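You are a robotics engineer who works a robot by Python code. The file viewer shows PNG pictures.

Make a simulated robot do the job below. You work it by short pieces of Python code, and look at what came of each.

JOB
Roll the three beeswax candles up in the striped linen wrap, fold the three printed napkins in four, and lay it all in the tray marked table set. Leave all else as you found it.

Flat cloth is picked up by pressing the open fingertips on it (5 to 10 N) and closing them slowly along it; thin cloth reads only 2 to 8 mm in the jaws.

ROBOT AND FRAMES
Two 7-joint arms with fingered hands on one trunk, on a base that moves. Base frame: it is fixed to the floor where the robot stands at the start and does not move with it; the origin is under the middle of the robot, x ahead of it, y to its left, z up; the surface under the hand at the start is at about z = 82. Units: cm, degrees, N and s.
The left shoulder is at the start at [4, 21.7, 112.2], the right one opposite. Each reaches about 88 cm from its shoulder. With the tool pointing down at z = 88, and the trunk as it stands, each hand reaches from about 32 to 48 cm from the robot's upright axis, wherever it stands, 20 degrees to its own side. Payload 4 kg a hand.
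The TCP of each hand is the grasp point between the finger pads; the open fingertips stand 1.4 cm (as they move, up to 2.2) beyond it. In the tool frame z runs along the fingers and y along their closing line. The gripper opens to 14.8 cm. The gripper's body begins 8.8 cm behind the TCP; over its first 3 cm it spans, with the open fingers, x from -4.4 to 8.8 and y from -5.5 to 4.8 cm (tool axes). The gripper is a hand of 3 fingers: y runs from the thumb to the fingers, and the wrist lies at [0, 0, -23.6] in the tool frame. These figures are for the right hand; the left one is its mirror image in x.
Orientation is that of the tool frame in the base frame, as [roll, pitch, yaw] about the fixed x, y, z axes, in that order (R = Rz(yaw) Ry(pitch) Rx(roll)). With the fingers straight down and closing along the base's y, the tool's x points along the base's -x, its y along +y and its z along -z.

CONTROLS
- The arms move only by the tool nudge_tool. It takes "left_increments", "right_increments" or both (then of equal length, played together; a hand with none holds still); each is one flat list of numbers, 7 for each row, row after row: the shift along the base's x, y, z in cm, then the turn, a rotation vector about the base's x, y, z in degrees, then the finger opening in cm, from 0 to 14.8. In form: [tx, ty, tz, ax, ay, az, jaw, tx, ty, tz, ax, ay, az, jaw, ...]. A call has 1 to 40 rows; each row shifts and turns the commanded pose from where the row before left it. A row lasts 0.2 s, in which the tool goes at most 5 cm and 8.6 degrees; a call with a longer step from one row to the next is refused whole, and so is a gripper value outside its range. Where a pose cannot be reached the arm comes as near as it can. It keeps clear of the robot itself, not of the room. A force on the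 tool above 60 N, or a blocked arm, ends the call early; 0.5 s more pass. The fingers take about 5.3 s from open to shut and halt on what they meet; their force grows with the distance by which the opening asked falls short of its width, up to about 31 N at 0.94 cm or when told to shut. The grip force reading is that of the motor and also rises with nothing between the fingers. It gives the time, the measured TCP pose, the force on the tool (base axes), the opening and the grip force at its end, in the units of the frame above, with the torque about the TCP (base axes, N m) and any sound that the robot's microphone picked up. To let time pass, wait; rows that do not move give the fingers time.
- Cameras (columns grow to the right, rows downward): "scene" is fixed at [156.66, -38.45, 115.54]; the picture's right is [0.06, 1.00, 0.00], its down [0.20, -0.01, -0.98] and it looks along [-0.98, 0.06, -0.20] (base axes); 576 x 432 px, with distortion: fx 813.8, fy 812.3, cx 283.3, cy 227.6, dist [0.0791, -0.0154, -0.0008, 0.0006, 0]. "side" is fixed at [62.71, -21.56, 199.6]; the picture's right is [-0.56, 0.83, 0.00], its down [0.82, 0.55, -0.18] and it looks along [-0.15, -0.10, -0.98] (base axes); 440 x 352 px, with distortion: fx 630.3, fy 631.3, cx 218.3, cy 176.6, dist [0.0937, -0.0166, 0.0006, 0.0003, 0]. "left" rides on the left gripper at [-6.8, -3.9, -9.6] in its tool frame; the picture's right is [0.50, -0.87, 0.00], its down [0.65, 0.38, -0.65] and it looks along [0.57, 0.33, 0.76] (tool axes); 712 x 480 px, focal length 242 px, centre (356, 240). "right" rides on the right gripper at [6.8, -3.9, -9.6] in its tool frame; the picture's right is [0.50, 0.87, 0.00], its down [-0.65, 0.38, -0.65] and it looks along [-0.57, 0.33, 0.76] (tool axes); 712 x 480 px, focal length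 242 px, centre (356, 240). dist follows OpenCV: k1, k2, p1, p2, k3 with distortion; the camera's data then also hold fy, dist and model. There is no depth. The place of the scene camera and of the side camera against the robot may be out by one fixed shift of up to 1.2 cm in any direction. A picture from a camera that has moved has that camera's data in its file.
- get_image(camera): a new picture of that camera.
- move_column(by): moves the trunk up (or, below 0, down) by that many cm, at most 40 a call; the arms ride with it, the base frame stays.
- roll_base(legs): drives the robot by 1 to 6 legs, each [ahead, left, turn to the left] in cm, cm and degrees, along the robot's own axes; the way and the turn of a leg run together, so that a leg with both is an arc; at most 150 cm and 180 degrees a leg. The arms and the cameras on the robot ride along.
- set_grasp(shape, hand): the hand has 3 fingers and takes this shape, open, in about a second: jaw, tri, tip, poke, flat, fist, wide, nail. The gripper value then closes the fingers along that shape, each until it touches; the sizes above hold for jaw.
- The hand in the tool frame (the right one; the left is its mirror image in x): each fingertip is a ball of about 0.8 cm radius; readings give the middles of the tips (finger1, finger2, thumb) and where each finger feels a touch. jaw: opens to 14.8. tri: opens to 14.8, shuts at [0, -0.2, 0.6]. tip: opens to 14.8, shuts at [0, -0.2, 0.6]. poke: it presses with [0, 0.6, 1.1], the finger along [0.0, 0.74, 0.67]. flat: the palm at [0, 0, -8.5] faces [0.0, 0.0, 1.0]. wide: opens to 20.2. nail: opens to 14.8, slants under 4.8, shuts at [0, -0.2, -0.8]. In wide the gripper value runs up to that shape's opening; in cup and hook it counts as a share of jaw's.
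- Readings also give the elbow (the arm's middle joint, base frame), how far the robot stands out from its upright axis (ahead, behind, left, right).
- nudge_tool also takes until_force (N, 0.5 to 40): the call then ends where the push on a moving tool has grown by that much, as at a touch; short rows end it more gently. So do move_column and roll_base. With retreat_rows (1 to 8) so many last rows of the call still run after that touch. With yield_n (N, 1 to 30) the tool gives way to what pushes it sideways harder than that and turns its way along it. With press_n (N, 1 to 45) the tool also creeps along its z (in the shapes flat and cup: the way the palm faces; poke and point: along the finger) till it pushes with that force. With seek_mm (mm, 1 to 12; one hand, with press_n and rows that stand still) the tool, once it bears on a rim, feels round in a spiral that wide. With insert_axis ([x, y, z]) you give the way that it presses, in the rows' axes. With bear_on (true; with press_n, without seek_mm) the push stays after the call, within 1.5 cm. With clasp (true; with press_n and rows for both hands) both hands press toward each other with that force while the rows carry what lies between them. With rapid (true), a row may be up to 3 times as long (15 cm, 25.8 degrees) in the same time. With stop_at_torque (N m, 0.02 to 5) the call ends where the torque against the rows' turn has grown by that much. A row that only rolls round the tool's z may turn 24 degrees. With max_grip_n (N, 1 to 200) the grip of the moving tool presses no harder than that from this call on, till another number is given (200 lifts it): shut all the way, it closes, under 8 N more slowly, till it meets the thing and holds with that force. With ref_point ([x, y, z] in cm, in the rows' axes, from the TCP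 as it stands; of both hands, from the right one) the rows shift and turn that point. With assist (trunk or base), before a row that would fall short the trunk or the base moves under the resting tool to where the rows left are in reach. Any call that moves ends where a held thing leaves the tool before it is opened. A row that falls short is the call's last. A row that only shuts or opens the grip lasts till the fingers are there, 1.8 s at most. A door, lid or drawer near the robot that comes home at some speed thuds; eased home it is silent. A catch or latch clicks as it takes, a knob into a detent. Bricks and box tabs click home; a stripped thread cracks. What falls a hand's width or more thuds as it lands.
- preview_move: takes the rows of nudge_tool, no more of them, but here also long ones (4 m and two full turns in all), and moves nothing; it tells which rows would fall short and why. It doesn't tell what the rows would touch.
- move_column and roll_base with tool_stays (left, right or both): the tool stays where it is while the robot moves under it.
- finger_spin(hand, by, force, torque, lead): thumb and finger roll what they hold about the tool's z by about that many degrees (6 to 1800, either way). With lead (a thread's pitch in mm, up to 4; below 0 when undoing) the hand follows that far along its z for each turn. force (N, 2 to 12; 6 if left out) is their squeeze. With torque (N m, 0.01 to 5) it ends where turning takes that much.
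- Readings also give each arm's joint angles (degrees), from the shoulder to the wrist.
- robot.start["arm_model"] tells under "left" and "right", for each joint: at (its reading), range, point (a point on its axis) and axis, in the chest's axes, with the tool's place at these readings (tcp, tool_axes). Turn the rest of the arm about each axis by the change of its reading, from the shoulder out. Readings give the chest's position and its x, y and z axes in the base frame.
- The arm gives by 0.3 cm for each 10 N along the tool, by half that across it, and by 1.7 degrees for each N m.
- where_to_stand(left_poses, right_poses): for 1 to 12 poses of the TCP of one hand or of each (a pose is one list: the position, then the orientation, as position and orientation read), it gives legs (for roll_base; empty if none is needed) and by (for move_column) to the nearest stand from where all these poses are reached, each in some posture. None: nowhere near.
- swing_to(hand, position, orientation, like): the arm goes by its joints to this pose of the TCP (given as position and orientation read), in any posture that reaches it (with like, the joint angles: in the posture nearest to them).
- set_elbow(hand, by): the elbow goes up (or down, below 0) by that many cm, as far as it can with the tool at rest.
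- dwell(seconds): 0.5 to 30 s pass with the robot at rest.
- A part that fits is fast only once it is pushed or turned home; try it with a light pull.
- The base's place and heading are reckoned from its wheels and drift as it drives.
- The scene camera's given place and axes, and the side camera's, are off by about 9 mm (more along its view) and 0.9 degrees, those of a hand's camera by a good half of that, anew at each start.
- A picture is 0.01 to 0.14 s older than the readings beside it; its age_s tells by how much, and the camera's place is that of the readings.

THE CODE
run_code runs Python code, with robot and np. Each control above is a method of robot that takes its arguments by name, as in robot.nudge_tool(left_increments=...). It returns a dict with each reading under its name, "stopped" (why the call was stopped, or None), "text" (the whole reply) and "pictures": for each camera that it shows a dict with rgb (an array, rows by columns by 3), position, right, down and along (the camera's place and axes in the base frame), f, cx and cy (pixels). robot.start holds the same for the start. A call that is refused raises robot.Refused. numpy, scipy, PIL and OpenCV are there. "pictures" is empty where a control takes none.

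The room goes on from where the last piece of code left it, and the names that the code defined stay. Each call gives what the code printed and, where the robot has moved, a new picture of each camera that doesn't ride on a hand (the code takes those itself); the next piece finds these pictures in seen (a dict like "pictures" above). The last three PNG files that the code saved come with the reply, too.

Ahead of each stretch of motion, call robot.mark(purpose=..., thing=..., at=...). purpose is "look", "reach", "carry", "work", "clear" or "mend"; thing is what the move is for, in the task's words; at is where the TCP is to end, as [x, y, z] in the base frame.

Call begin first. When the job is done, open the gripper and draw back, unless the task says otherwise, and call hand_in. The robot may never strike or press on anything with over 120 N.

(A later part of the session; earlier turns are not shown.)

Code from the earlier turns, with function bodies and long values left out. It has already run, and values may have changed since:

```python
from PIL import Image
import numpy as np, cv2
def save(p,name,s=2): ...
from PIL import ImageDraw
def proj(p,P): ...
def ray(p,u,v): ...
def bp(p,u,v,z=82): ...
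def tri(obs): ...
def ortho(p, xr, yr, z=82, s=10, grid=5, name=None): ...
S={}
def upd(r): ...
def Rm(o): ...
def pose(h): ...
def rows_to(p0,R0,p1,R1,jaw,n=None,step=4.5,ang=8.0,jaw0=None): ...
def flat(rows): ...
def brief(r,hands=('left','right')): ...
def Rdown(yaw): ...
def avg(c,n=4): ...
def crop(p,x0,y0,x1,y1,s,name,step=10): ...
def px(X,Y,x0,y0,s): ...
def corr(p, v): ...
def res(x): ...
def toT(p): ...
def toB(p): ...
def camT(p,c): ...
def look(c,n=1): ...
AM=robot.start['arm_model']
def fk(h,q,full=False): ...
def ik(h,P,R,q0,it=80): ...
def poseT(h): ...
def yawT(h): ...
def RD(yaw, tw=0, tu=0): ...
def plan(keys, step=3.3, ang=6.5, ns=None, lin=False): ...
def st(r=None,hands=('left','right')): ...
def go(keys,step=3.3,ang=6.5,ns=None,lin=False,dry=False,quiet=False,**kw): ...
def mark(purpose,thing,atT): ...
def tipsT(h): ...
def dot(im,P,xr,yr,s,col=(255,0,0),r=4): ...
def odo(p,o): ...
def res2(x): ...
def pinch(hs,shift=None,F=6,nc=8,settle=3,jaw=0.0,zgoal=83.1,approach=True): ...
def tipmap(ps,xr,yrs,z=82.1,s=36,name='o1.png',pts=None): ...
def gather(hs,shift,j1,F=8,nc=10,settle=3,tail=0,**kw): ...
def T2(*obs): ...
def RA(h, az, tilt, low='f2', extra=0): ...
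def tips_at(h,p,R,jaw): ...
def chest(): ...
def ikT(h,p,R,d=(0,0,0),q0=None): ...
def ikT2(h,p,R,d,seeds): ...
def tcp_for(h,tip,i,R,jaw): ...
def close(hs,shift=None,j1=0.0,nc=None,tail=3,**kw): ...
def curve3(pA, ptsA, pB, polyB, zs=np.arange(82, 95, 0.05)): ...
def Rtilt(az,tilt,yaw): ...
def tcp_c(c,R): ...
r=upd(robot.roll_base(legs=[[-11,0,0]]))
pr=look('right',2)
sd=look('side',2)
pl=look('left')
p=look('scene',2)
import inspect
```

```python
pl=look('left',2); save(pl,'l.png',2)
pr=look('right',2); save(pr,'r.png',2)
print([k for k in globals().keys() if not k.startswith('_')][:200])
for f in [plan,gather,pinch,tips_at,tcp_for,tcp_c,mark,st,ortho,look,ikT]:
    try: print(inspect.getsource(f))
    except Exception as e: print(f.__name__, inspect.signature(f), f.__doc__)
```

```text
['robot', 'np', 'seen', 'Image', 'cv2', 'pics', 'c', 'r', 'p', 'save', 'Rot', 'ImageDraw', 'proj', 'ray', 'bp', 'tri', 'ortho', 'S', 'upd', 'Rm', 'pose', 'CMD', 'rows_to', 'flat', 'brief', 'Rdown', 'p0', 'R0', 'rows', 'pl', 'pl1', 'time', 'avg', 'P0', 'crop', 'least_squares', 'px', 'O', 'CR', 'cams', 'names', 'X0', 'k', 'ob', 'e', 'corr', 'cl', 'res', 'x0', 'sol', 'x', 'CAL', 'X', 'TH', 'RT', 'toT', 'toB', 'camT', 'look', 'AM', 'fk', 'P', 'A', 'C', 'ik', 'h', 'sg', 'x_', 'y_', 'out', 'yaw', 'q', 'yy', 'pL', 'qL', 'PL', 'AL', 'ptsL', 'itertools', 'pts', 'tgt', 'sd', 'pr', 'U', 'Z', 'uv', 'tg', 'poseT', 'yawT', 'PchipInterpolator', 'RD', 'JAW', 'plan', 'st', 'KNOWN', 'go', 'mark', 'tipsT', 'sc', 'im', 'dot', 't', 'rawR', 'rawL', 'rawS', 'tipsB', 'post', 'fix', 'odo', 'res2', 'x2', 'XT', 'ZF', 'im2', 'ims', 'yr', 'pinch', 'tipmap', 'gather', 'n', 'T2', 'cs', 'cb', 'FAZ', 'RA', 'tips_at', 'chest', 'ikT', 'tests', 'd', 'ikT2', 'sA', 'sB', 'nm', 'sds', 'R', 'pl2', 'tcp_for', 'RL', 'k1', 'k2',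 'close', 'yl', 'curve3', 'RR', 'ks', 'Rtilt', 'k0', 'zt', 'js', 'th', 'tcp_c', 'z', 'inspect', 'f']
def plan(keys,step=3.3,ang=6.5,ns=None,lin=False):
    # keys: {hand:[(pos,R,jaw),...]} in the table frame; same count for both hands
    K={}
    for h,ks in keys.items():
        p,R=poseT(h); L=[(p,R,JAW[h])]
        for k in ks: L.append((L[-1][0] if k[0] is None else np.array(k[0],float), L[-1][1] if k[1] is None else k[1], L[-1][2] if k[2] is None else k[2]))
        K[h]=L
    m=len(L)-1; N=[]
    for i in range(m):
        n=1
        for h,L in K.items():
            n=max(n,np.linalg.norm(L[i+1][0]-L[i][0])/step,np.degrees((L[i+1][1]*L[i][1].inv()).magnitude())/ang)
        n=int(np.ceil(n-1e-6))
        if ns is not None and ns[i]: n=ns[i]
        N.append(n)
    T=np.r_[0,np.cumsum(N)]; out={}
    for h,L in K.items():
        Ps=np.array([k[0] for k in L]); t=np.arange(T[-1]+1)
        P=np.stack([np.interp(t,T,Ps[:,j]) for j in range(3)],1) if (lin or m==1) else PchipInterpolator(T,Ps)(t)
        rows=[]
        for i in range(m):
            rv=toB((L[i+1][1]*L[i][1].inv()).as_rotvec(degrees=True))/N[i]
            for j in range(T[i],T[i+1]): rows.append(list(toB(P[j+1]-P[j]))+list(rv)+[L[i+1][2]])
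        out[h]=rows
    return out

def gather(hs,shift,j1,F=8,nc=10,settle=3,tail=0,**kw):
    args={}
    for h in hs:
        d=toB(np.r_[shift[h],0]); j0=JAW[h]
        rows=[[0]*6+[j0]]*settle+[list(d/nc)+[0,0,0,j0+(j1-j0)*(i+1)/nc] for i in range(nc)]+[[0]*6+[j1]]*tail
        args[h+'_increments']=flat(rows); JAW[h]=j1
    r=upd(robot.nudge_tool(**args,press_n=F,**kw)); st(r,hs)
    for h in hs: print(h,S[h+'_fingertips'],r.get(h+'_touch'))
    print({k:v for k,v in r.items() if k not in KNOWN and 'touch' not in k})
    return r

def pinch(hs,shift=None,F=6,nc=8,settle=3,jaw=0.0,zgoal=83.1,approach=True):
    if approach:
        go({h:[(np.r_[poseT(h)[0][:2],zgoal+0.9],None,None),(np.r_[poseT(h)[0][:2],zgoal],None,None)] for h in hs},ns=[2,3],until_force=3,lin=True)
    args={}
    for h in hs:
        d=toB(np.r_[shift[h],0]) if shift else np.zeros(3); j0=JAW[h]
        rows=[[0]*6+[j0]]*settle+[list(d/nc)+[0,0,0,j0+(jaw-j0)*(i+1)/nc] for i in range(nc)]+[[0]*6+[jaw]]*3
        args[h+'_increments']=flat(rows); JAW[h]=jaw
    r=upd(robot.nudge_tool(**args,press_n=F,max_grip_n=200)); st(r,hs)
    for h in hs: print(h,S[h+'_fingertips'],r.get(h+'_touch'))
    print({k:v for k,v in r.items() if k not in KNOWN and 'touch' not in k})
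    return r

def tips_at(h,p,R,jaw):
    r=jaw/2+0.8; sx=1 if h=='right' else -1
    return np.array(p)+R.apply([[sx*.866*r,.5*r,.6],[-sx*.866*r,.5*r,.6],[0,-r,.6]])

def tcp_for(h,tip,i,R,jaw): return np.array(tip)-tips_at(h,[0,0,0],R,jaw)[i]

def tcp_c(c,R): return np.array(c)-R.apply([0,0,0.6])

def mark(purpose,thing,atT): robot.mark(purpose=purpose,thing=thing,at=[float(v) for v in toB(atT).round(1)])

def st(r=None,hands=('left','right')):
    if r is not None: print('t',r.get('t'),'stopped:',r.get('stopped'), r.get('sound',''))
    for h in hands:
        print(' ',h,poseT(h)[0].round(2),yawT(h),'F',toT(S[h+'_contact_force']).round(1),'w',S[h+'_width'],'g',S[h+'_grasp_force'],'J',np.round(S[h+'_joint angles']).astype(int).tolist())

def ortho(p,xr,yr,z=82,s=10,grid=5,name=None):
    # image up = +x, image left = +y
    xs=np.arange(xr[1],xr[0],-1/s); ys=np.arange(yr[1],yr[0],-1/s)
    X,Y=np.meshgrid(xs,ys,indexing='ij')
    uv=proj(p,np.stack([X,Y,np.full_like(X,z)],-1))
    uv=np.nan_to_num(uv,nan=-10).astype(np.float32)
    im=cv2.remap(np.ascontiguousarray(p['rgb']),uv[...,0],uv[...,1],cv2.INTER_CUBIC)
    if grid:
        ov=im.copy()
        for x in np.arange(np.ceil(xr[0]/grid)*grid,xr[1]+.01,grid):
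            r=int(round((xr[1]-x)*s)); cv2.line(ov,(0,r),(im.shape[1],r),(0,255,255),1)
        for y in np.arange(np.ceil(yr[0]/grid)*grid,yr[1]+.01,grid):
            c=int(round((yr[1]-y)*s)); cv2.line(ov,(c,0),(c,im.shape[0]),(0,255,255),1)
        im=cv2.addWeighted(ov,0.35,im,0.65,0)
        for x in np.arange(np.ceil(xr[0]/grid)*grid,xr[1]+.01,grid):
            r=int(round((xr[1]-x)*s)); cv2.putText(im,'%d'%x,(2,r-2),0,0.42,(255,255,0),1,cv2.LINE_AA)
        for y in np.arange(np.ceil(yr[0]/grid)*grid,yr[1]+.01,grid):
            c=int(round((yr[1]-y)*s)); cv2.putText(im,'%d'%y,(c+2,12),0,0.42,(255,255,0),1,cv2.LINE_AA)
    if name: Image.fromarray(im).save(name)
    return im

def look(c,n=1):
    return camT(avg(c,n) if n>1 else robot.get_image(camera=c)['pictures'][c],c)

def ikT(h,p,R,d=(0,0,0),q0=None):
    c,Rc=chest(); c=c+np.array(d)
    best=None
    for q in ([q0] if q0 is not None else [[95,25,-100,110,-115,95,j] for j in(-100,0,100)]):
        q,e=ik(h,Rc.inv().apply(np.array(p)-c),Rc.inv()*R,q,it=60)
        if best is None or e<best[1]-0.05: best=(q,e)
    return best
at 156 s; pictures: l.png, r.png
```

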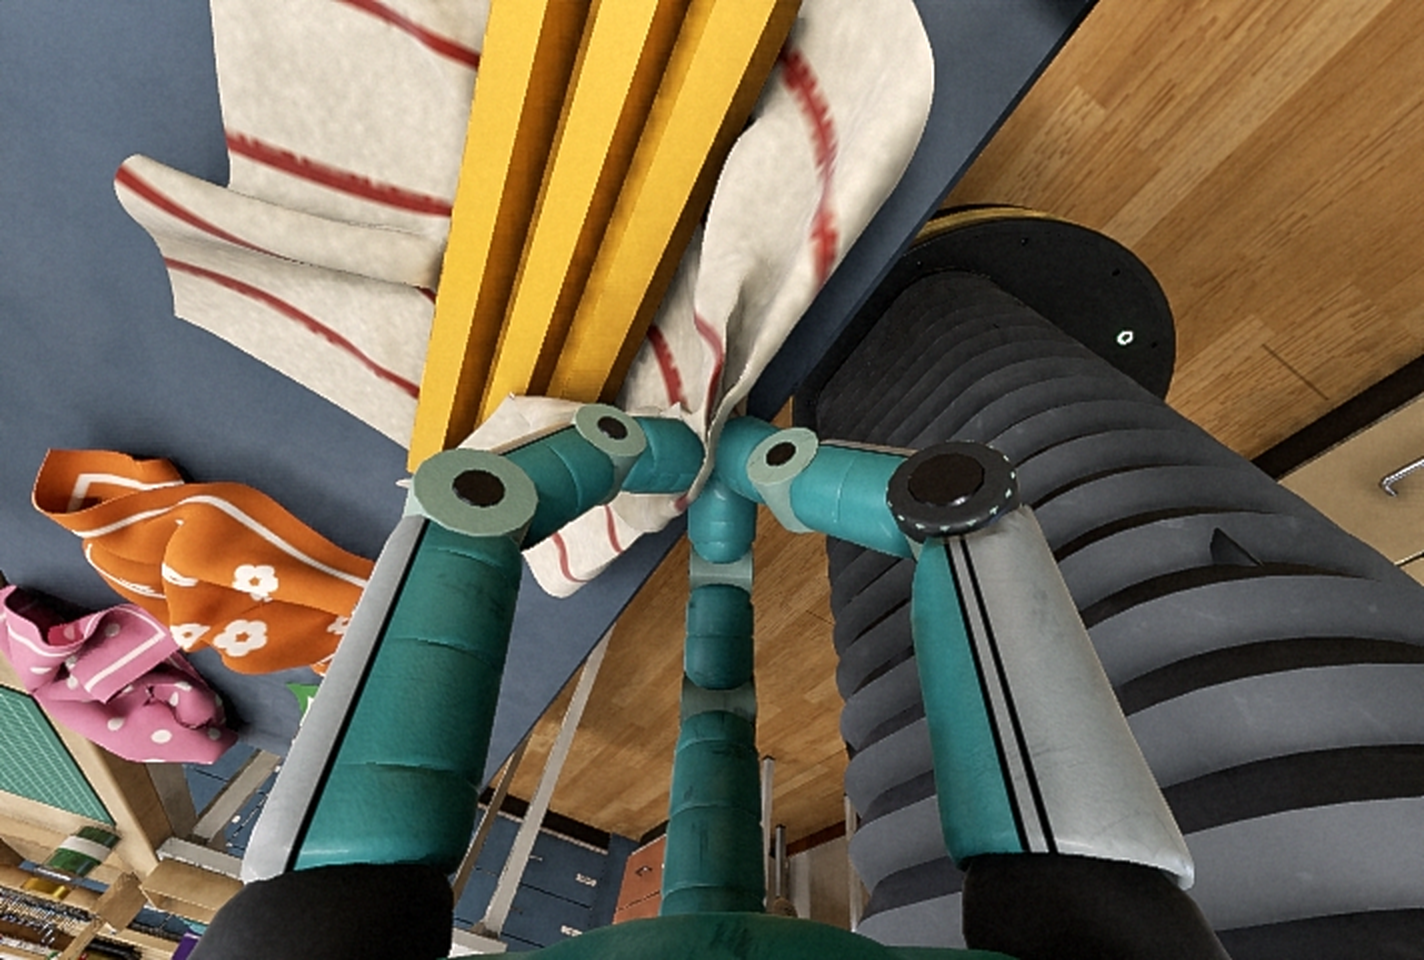

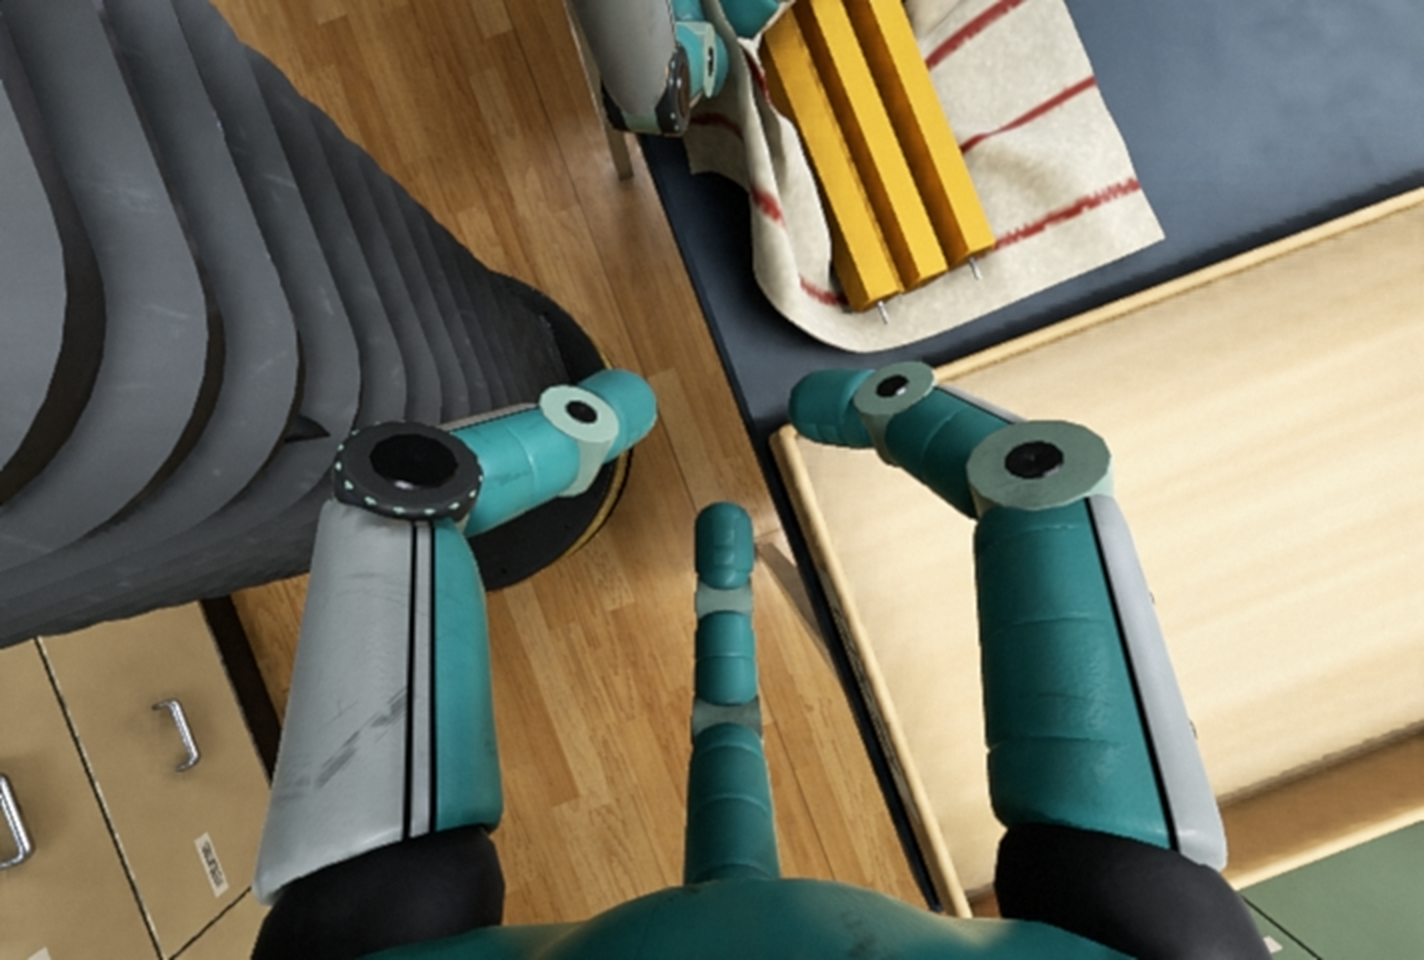

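```python
print({k:v for k,v in S.items() if k not in ('pictures','text')})
for h in ['left','right']:
    print(h,[ (j.get('range')) for j in AM[h]['joints']] if 'joints' in AM[h] else AM[h].keys())
for h,tip,azs in [('left',(67,1.5,82.95),[180,200,215,230]),('right',(66,-8,82.95),[180,160,145,130])]:
    for az in azs:
        for low in ['f1','f2','th']:
            R=RA(h,az,38,low); i=['f1','f2','th'].index(low)
            p=tcp_for(h,tip,i,R,5.4)
            out=[]
            for d in [(11,0,0),(11,0,8)]:
                q,e=ikT(h,p,R,d)
                out.append((np.round(q).astype(int).tolist(),round(e,2)))
            print(h,az,low,out)
```

```text
{'stopped': None, 't': 156.1, 'left_position': [46.39, -18.02, 88.79], 'left_orientation': [175.1, 8.8, 132.6], 'left_contact_force': [-0.8, -0.7, 0.3], 'left_ft_torque': [0.1, -0.13, 0.04], 'left_width': 1.72, 'left_grasp_force': 31.0, 'left_shape': 'jaw', 'left_fingertips': [[-0.68, 0.43, 0.05], [0.65, -0.01, 0.04], [-0.04, -0.91, 0.21]], 'left_joint angles': [114.1, -4.4, -116.8, 104.4, -101.7, 70.4, -35.8], 'left_elbow': [49.6, 6.8, 126.0], 'right_position': [38.07, -29.53, 91.92], 'right_orientation': [-157.2, -33.9, 15.6], 'right_contact_force': [1.7, -0.3, 0.8], 'right_ft_torque': [0.04, 0.29, 0.25], 'right_width': 4.06, 'right_grasp_force': 0.2, 'right_shape': 'jaw', 'right_fingertips': [[2.31, 1.35, 0.6], [-2.42, 1.36, 0.6], [0.05, -2.81, 0.54]], 'right_joint angles': [86.2, 79.7, -90.9, 135.1, -97.0, 56.7, -94.2], 'right_elbow': [4.9, -56.11, 111.8], 'trunk travel left (down, up)': [-29.5, 21.1], 'robot x, y, heading': [8.92, 2.61, -17.3], 'stands out': [47.0, 28.0, 28.0, 64.0], 'chest position': [9.17, 2.0, 112.38], 'chest axes': [[0.9557, -0.2943, -0.0038], [0.2943, 0.9557, 0.0022], [0.003, -0.0032, 1.0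]], 'arm_model': {'left': {'at': [103.77, -0.46, -97.78, 73.39, -107.56, 104.49, -50.36], 'range': [[-66.0, 170.0], [-23.0, 147.0], [-147.0, 147.0], [2.0, 144.0], [-164.0, 164.0], [-164.0, 164.0], [-172.0, 172.0]], 'point': [[3.54, 14.87, 0.07], [3.54, 21.89, 0.05], [14.17, 21.8, 2.7], [39.05, 18.63, 8.5], [44.51, 11.0, 8.8], [50.2, -6.97, 7.74], [50.24, -7.0, 2.24]], 'axis': [[0.0, -1.0, 0.002], [-0.242, 0.002, 0.9703], [-0.9702, 0.0075, -0.242], [0.2408, 0.1333, -0.9614], [-0.3015, 0.9518, 0.0565], [0.5479, 0.6693, 0.5018], [-0.0078, 0.0039, 1.0]], 'slides': [False, False, False, False, False, False, False], 'tcp': [50.38, -7.07, -15.83], 'tool_axes': [[-1.0, -0.001, -0.0078], [-0.0009, 1.0, -0.0039], [0.0078, -0.0039, -1.0]]}, 'right': {'at': [-12.49, 131.13, 6.67, 113.03, -77.5, 80.59, 90.26], 'range': [[-66.0, 170.0], [-23.0, 147.0], [-147.0, 147.0], [2.0, 144.0], [-164.0, 164.0], [-164.0, 164.0], [-172.0, 172.0]], 'point': [[3.54, -14.41, 0.13], [3.54, -21.43, 0.14], [5.07, -29.66, 7.2], [11.62, -48.66, 23.3], [20.77, -47.41, 21.66], [36.93, -40.53, 14.72], [36.97, -40.55, 9.22]], 'axis': [[0.0, -1.0, 0.002], [-0.9772, 0.0004, 0.2123], [0.1397, -0.7519, 0.6444], [0.0454, 0.6549, 0.7543], [0.8557, 0.3641, -0.3676], [0.0007, 0.8647, -0.5024], [0.007, -0.0025, -1.0]], 'slides': [False, False, False, False, False, False, False], 'tcp': [37.1, -40.59, -8.85], 'tool_axes': [[-1.0, 0.0013, -0.007], [0.0013, 1.0, -0.0025], [0.007, -0.0025, -1.0]]}}, "left joints allow a turn about the tool's z of": [130.0, -240.0], "right joints allow a turn about the tool's z of": [260.0, -70.0], 'stopped in row 7 (right hand)': "the force on the tool changed by as much as was asked; the commanded pose now lies on the row's line, as far along as the tool got", 'left_mean force': [0.01, -1.73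, -1.09], 'right_mean force': [0.53, -0.84, 0.96], 'right_touch': [[3.39, 1.49, 1.53], None, [0.49, -4.14, 1.47]], 'stopped in row 5 (right hand)': "the force on the tool changed by as much as was asked; the commanded pose now lies on the row's line, as far along as the tool got", 'stopped in row 3 (right hand)': 'the held thing left the tool; the commanded pose is now the measured one', 'stopped in row 5 (left hand)': "the force on the tool changed by as much as was asked; the commanded pose now lies on the row's line, as far along as the tool got", 'left_touch': [None, None, [0.42, -3.99, 1.55]], 'stopped in row 4 (right hand)': "the force on the tool changed by as much as was asked; the commanded pose now lies on the row's line, as far along as the tool got", 'stopped in row 1 (right hand)': 'the held thing left the tool; the commanded pose is now the measured one', 'stopped in row 6 (left hand)': 'the held thing left the tool; the commanded pose is now the measured one'}
left dict_keys(['at', 'range', 'point', 'axis', 'slides', 'tcp', 'tool_axes'])
right dict_keys(['at', 'range', 'point', 'axis', 'slides', 'tcp', 'tool_axes'])
left 180 f1 [([88, -7, -111, 42, -94, 128, -119], np.float64(0.01)), ([79, -12, -113, 28, -96, 125, -126], np.float64(0.05))]
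left 180 f2 [([84, -6, -97, 41, -113, 137, 118], np.float64(0.02)), ([76, -12, -99, 27, -115, 132, 111], np.float64(0.03))]
left 180 th [([85, -6, -99, 41, -109, 135, -1], np.float64(0.01)), ([76, -12, -102, 27, -111, 131, -8], np.float64(0.02))]
left 200 f1 [([85, 3, -97, 54, -92, 115, -88], np.float64(0.02)), ([77, -1, -99, 46, -95, 111, -93], np.float64(0.02))]
left 200 f2 [([83, 3, -94, 54, -96, 117, 151], np.float64(0.05)), ([76, -1, -96, 45, -99, 113, 147], np.float64(0.0))]
left 200 th [([80, 3, -86, 54, -107, 123, 30], np.float64(0.02)), ([73, 0, -88, 45, -109, 118, 25], np.float64(0.02))]
left 215 f1 [([81, 9, -89, 64, -93, 105, -65], np.float64(0.01)), ([73, 7, -90, 57, -96, 101, -71], np.float64(0.0))]
left 215 f2 [([69, 6, -64, 64, -125, 126, 168], np.float64(0.04)), ([70, 6, -82, 57, -107, 107, 168], np.float64(0.05))]
left 215 th [([80, 9, -87, 64, -95, 106, 54], np.float64(0.03)), ([73, 7, -89, 57, -97, 102, 49], np.float64(0.03))]
left 230 f1 [([76, 15, -82, 74, -96, 95, -43], np.float64(0.02)), ([69, 13, -83, 68, -99, 91, -49], np.float64(0.02))]
left 230 f2 [([81, 15, -90, 74, -87, 89, -163], np.float64(0.0)), ([74, 13, -92, 68, -89, 84, -168], np.float64(0.04))]
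left 230 th [([76, 14, -81, 74, -98, 96, 76], np.float64(0.03)), ([69, 13, -82, 68, -100, 92, 71], np.float64(0.01))]
right 180 f1 [([92, 19, -111, 69, -94, 121, -116], np.float64(0.03)), ([83, 16, -112, 62, -96, 115, -117], np.float64(0.01))]
right 180 f2 [([84, 21, -95, 69, -114, 135, 120], np.float64(0.02)), ([76, 18, -95, 62, -117, 129, 119], np.float64(0.02))]
right 180 th [([86, 20, -98, 69, -110, 132, 2], np.float64(0.02)), ([77, 18, -98, 62, -113, 126, 0], np.float64(0.02))]
right 160 f1 [([87, 26, -101, 73, -92, 114, -93], np.float64(0.0)), ([79, 24, -102, 67, -94, 109, -96], np.float64(0.02))]
right 160 f2 [([85, 26, -98, 73, -95, 117, 146], np.float64(0.04)), ([77, 24, -98, 67, -98, 111, 144], np.float64(0.0))]
right 160 th [([80, 27, -88, 73, -106, 124, 25], np.float64(0.0)), ([73, 24, -89, 67, -109, 119, 22], np.float64(0.03))]
right 145 f1 [([83, 32, -93, 79, -91, 107, -75], np.float64(0.01)), ([75, 29, -94, 72, -93, 102, -78], np.float64(0.01))]
right 145 f2 [([81, 32, -90, 79, -94, 109, 165], np.float64(0.0)), ([73, 29, -91, 72, -97, 104, 161], np.float64(0.03))]
right 145 th [([82, 32, -92, 78, -92, 108, 45], np.float64(0.03)), ([74, 29, -92, 72, -95, 103, 42], np.float64(0.03))]
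right 130 f1 [([78, 37, -86, 85, -91, 98, -56], np.float64(0.04)), ([70, 34, -87, 79, -94, 93, -60], np.float64(0.02))]
right 130 f2 [([55, 27, -42, 85, -141, 141, 168], np.float64(0.02)), ([50, 27, -48, 79, -135, 127, 168], np.float64(0.03))]
right 130 th [([77, 37, -84, 85, -93, 99, 65], np.float64(0.0)), ([70, 34, -85, 79, -95, 94, 60], np.float64(0.02))]
at 156 s; pictures: none, as the robot has not moved
```

```python
mark('work','striped linen wrap',(46.1,-4.2,84.6))
go({'left':[((47.7,-3.9,87.2),Rtilt(0,15,-30),0),((46.1,-4.2,84.7),Rtilt(0,20,-30),0)],
    'right':[((46.5,-20,94),Rtilt(80,30,214),4.6),((48,-22,96),Rtilt(100,20,208),5.4)]},step=1.3,ang=5)
crop(look('scene',2),240,200,520,400,5,'a.png')
ortho(look('side',2),(38,80),(-20,18),z=84,s=24,grid=2,name='o2.png')
save(look('left',1),'l.png',2)
```

```text
t 158.3 stopped: None 
  left [46.07 -4.24 84.73] [ 10.2 -17.2 -31.4] F [ 0.9 -1.7  0.5] w 1.72 g 31.6 J [113, -12, -121, 115, -121, 70, -10]
  right [ 48.01 -22.01  96.02] [ -19.2    6.2 -153. ] F [ 0.8 -0.2  0.3] w 5.44 g 0.0 J [101, 67, -92, 116, -98, 99, -98]
at 158 s; pictures: scene, side, a.png, o2.png, l.png
```

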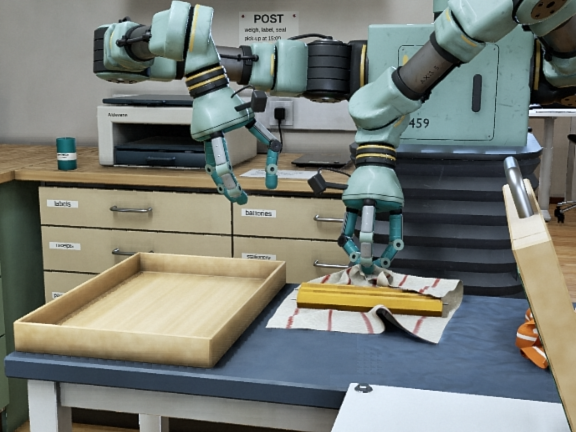

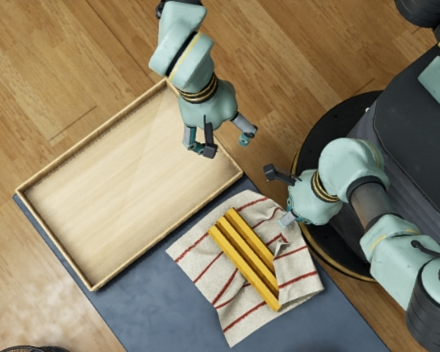

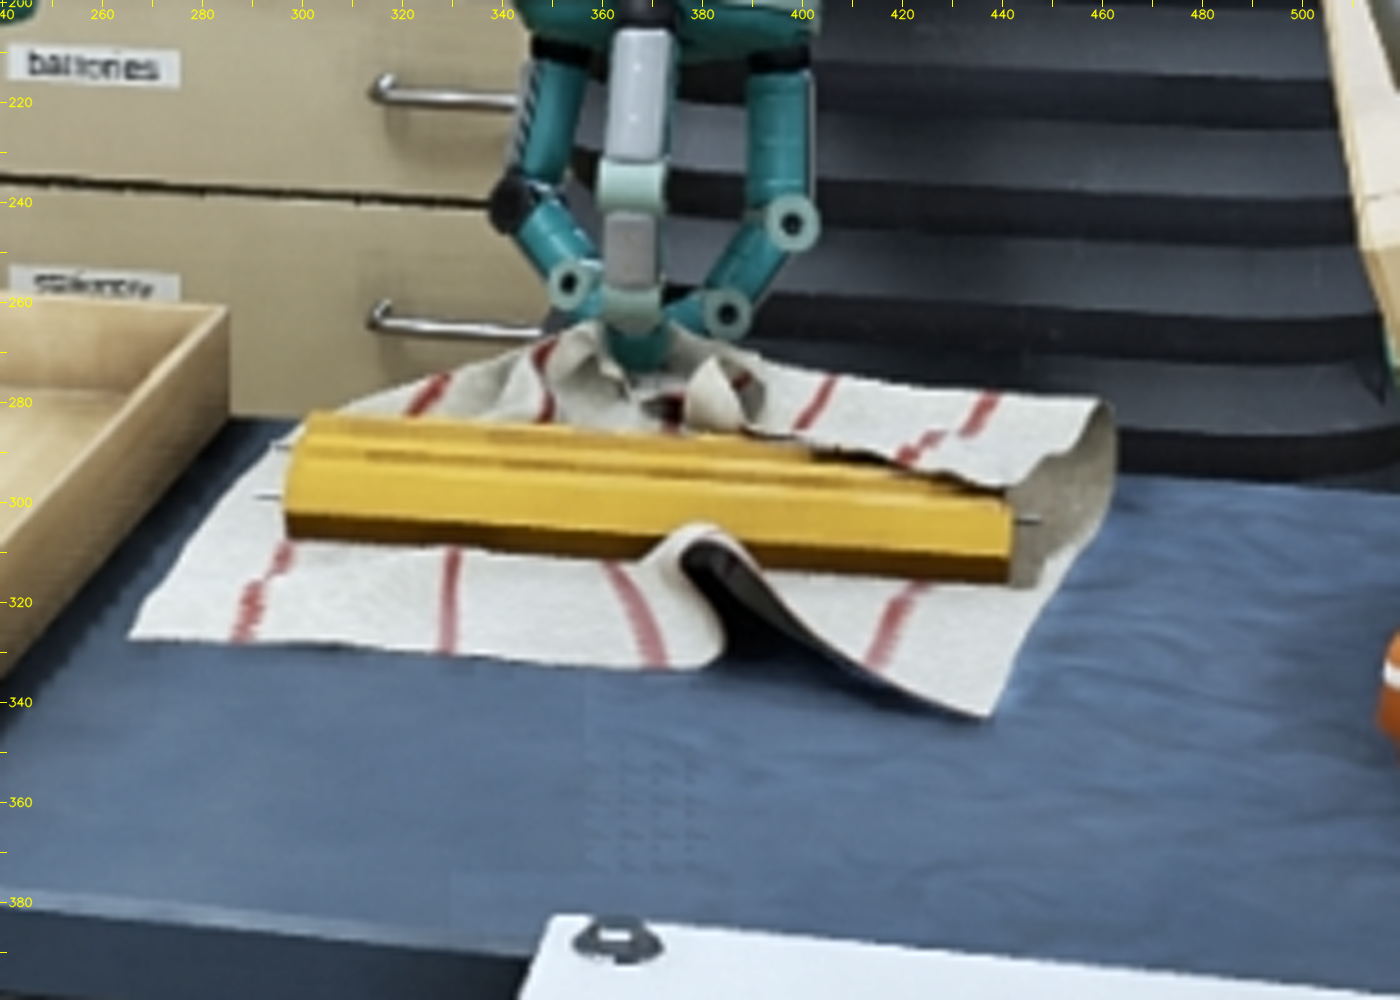

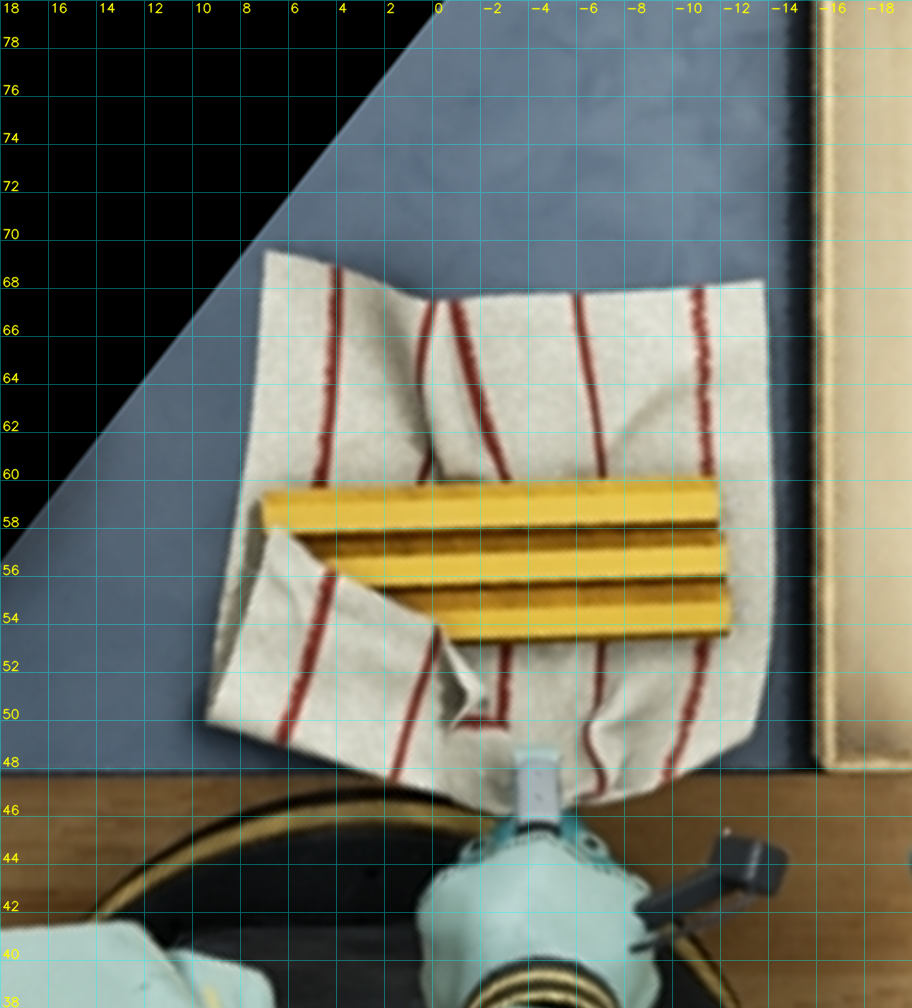

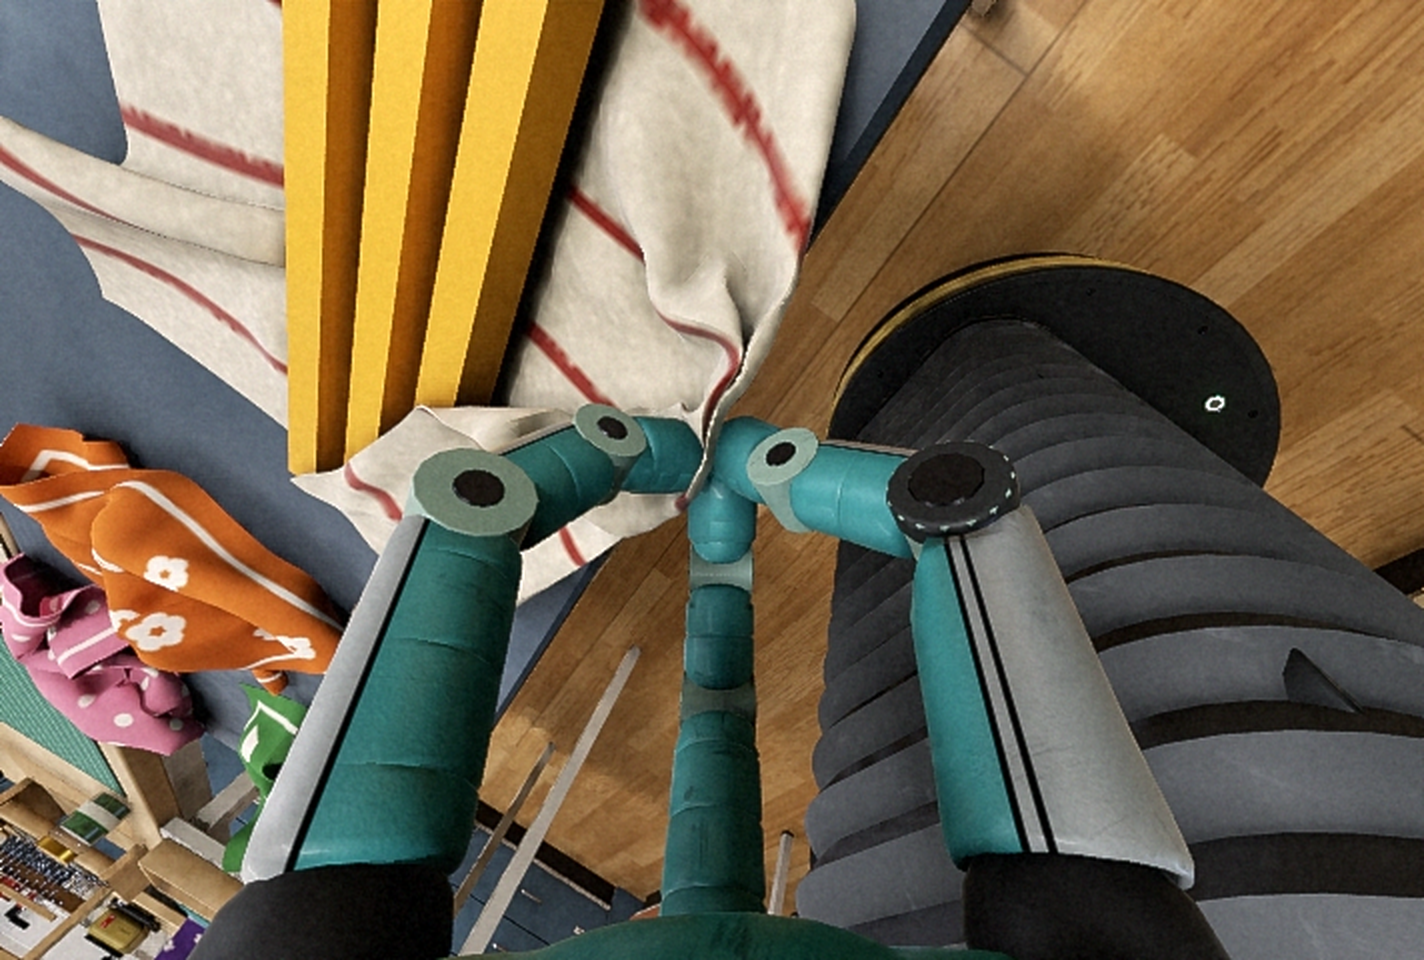

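```python
go({'left':[((45.3,-4.2,83.8),None,0),(None,None,3.5)]},ns=[2,6],lin=True)
mark('clear','striped linen wrap',(45,1,89))
go({'left':[((43.3,-3.5,84.6),None,3.5),((45,1,89.5),Rtilt(0,5,-30),4)]},step=2.2)
crop(look('scene',2),240,200,520,400,5,'a.png')
ortho(look('side',2),(38,80),(-20,18),z=84,s=24,grid=2,name='o2.png')
save(look('left',1),'l.png',2)
```

```text
t 160.7 stopped: None 
  left [45.34 -4.18 83.78] [ 10.2 -17.2 -31.5] F [-0.1 -1.2 -0.4] w 3.36 g 0.0 J [112, -13, -122, 116, -123, 71, -8]
t 163.3 stopped: None 
  left [45.04  1.05 89.42] [  2.3  -4.4 -30.1] F [ 0.2 -0.8  0.2] w 3.74 g 0.1 J [115, 2, -116, 116, -100, 70, -33]
at 163 s; pictures: scene, side, a.png, o2.png, l.png
```

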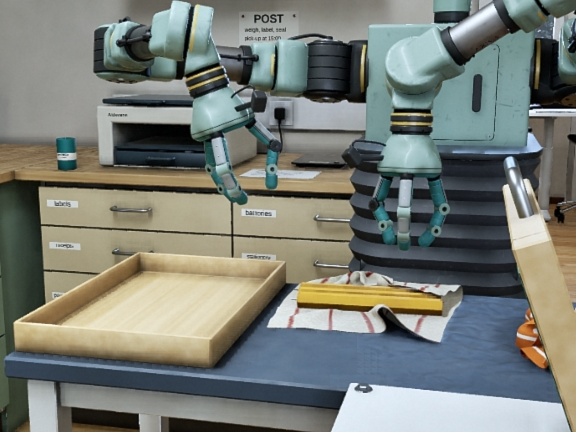

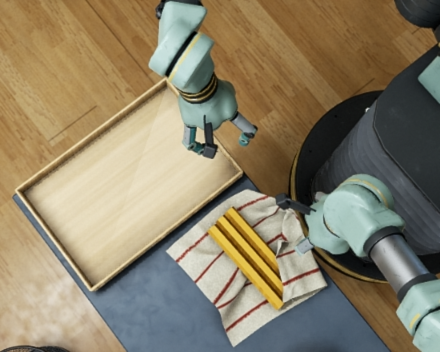

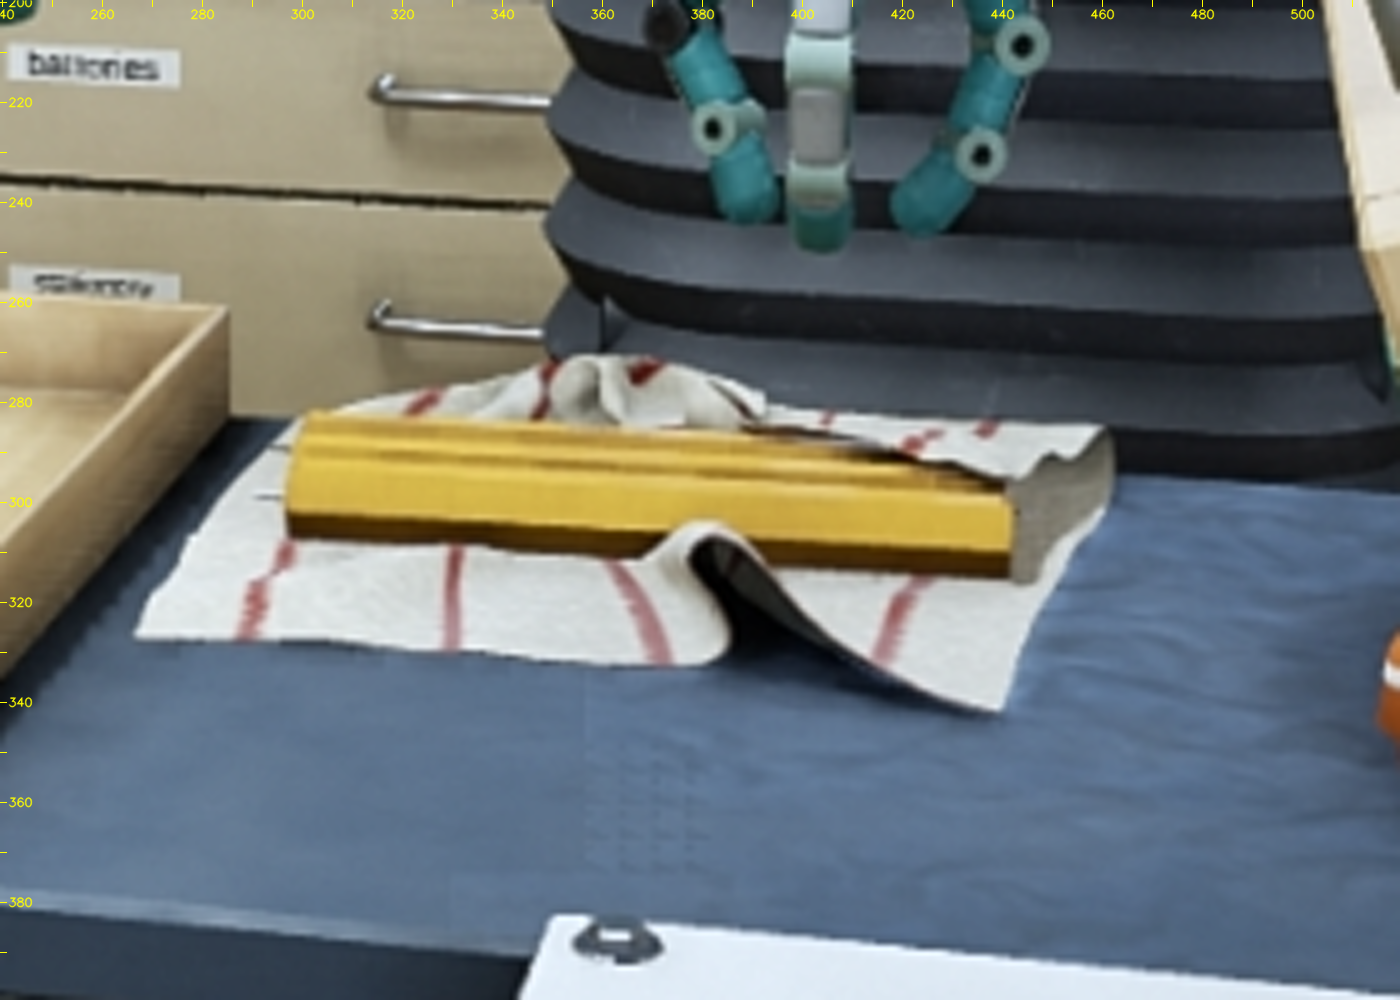

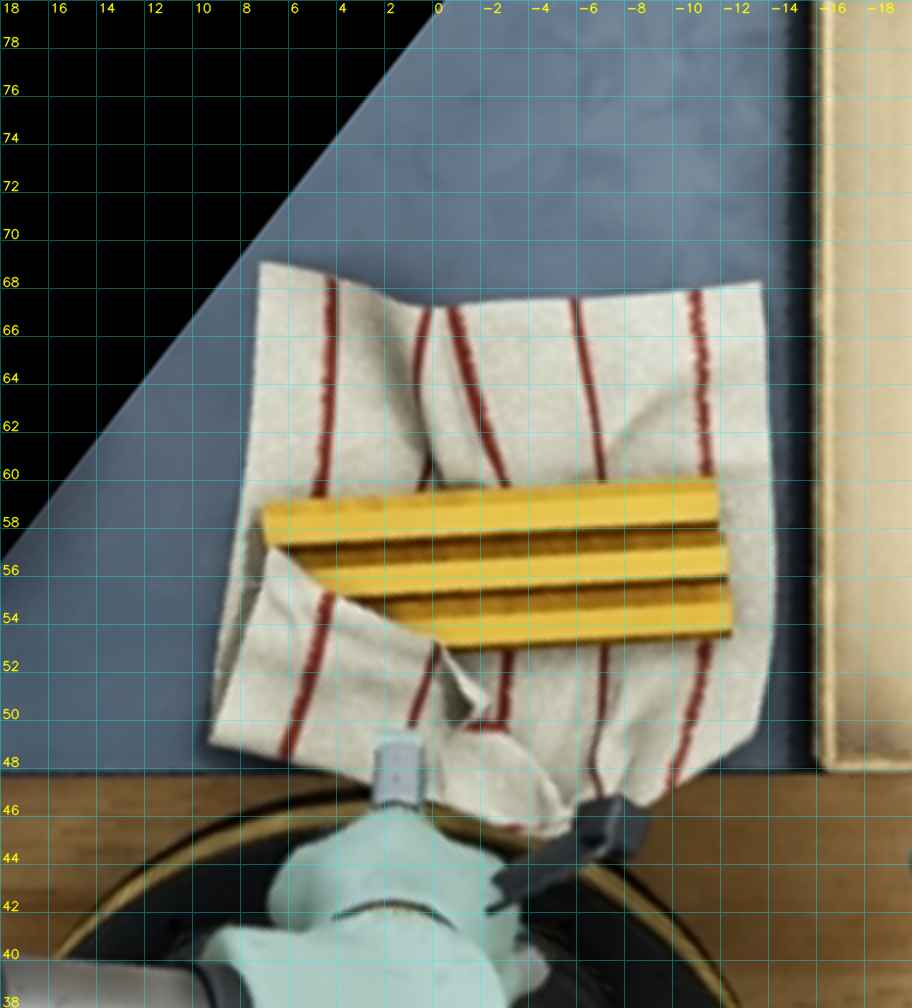

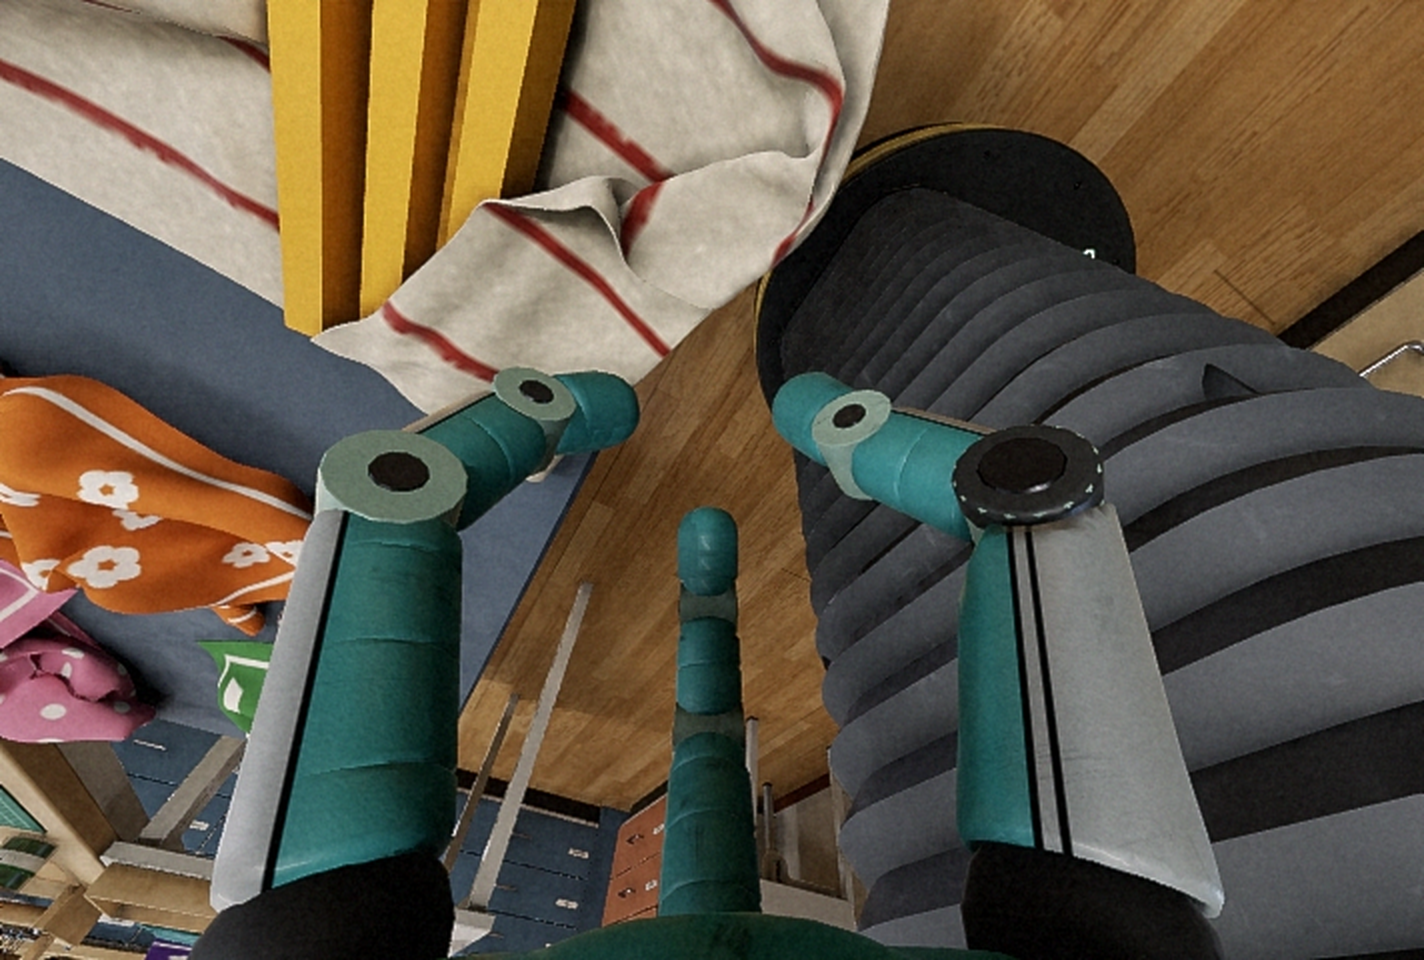

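```python
ps=look('scene',4); pt=look('side',4)
def along(p,P,z):
    c=np.array(p['position']); P=np.array(P,float); return c+(P-c)*(z-c[2])/(P[2]-c[2])
def check(pts,box,s,zs=(82,83,84,85,86),name='c.png',z0=84):
    x0,y0,x1,y1=box
    im=Image.fromarray(ps['rgb'][y0:y1,x0:x1]).resize(((x1-x0)*s,(y1-y0)*s),Image.BICUBIC); d=ImageDraw.Draw(im)
    for P in pts:
        for z in zs:
            uv=proj(ps,along(pt,[P[0],P[1],z0],z)); X,Y=(uv[0]+.5-x0)*s,(uv[1]+.5-y0)*s
            d.ellipse([X-2,Y-2,X+2,Y+2],fill=(255,0,255)); d.text((X+4,Y-5),'%g'%z,fill=(0,255,255))
    im.save(name)
check([(49.2,9.2),(51.2,8.6),(54,7.7),(57.2,6.7),(55.3,4.3),(53.2,-0.2)],(380,260,480,330),14)
ortho(pt,(44,62),(-6,14),z=84,s=48,grid=1,name='o2.png')
print(pt['position'],ps['position'])
```

```text
[ 66.01  -1.99 200.07] [161.44  10.4  114.99]
at 163 s; pictures: c.png, o2.png
```

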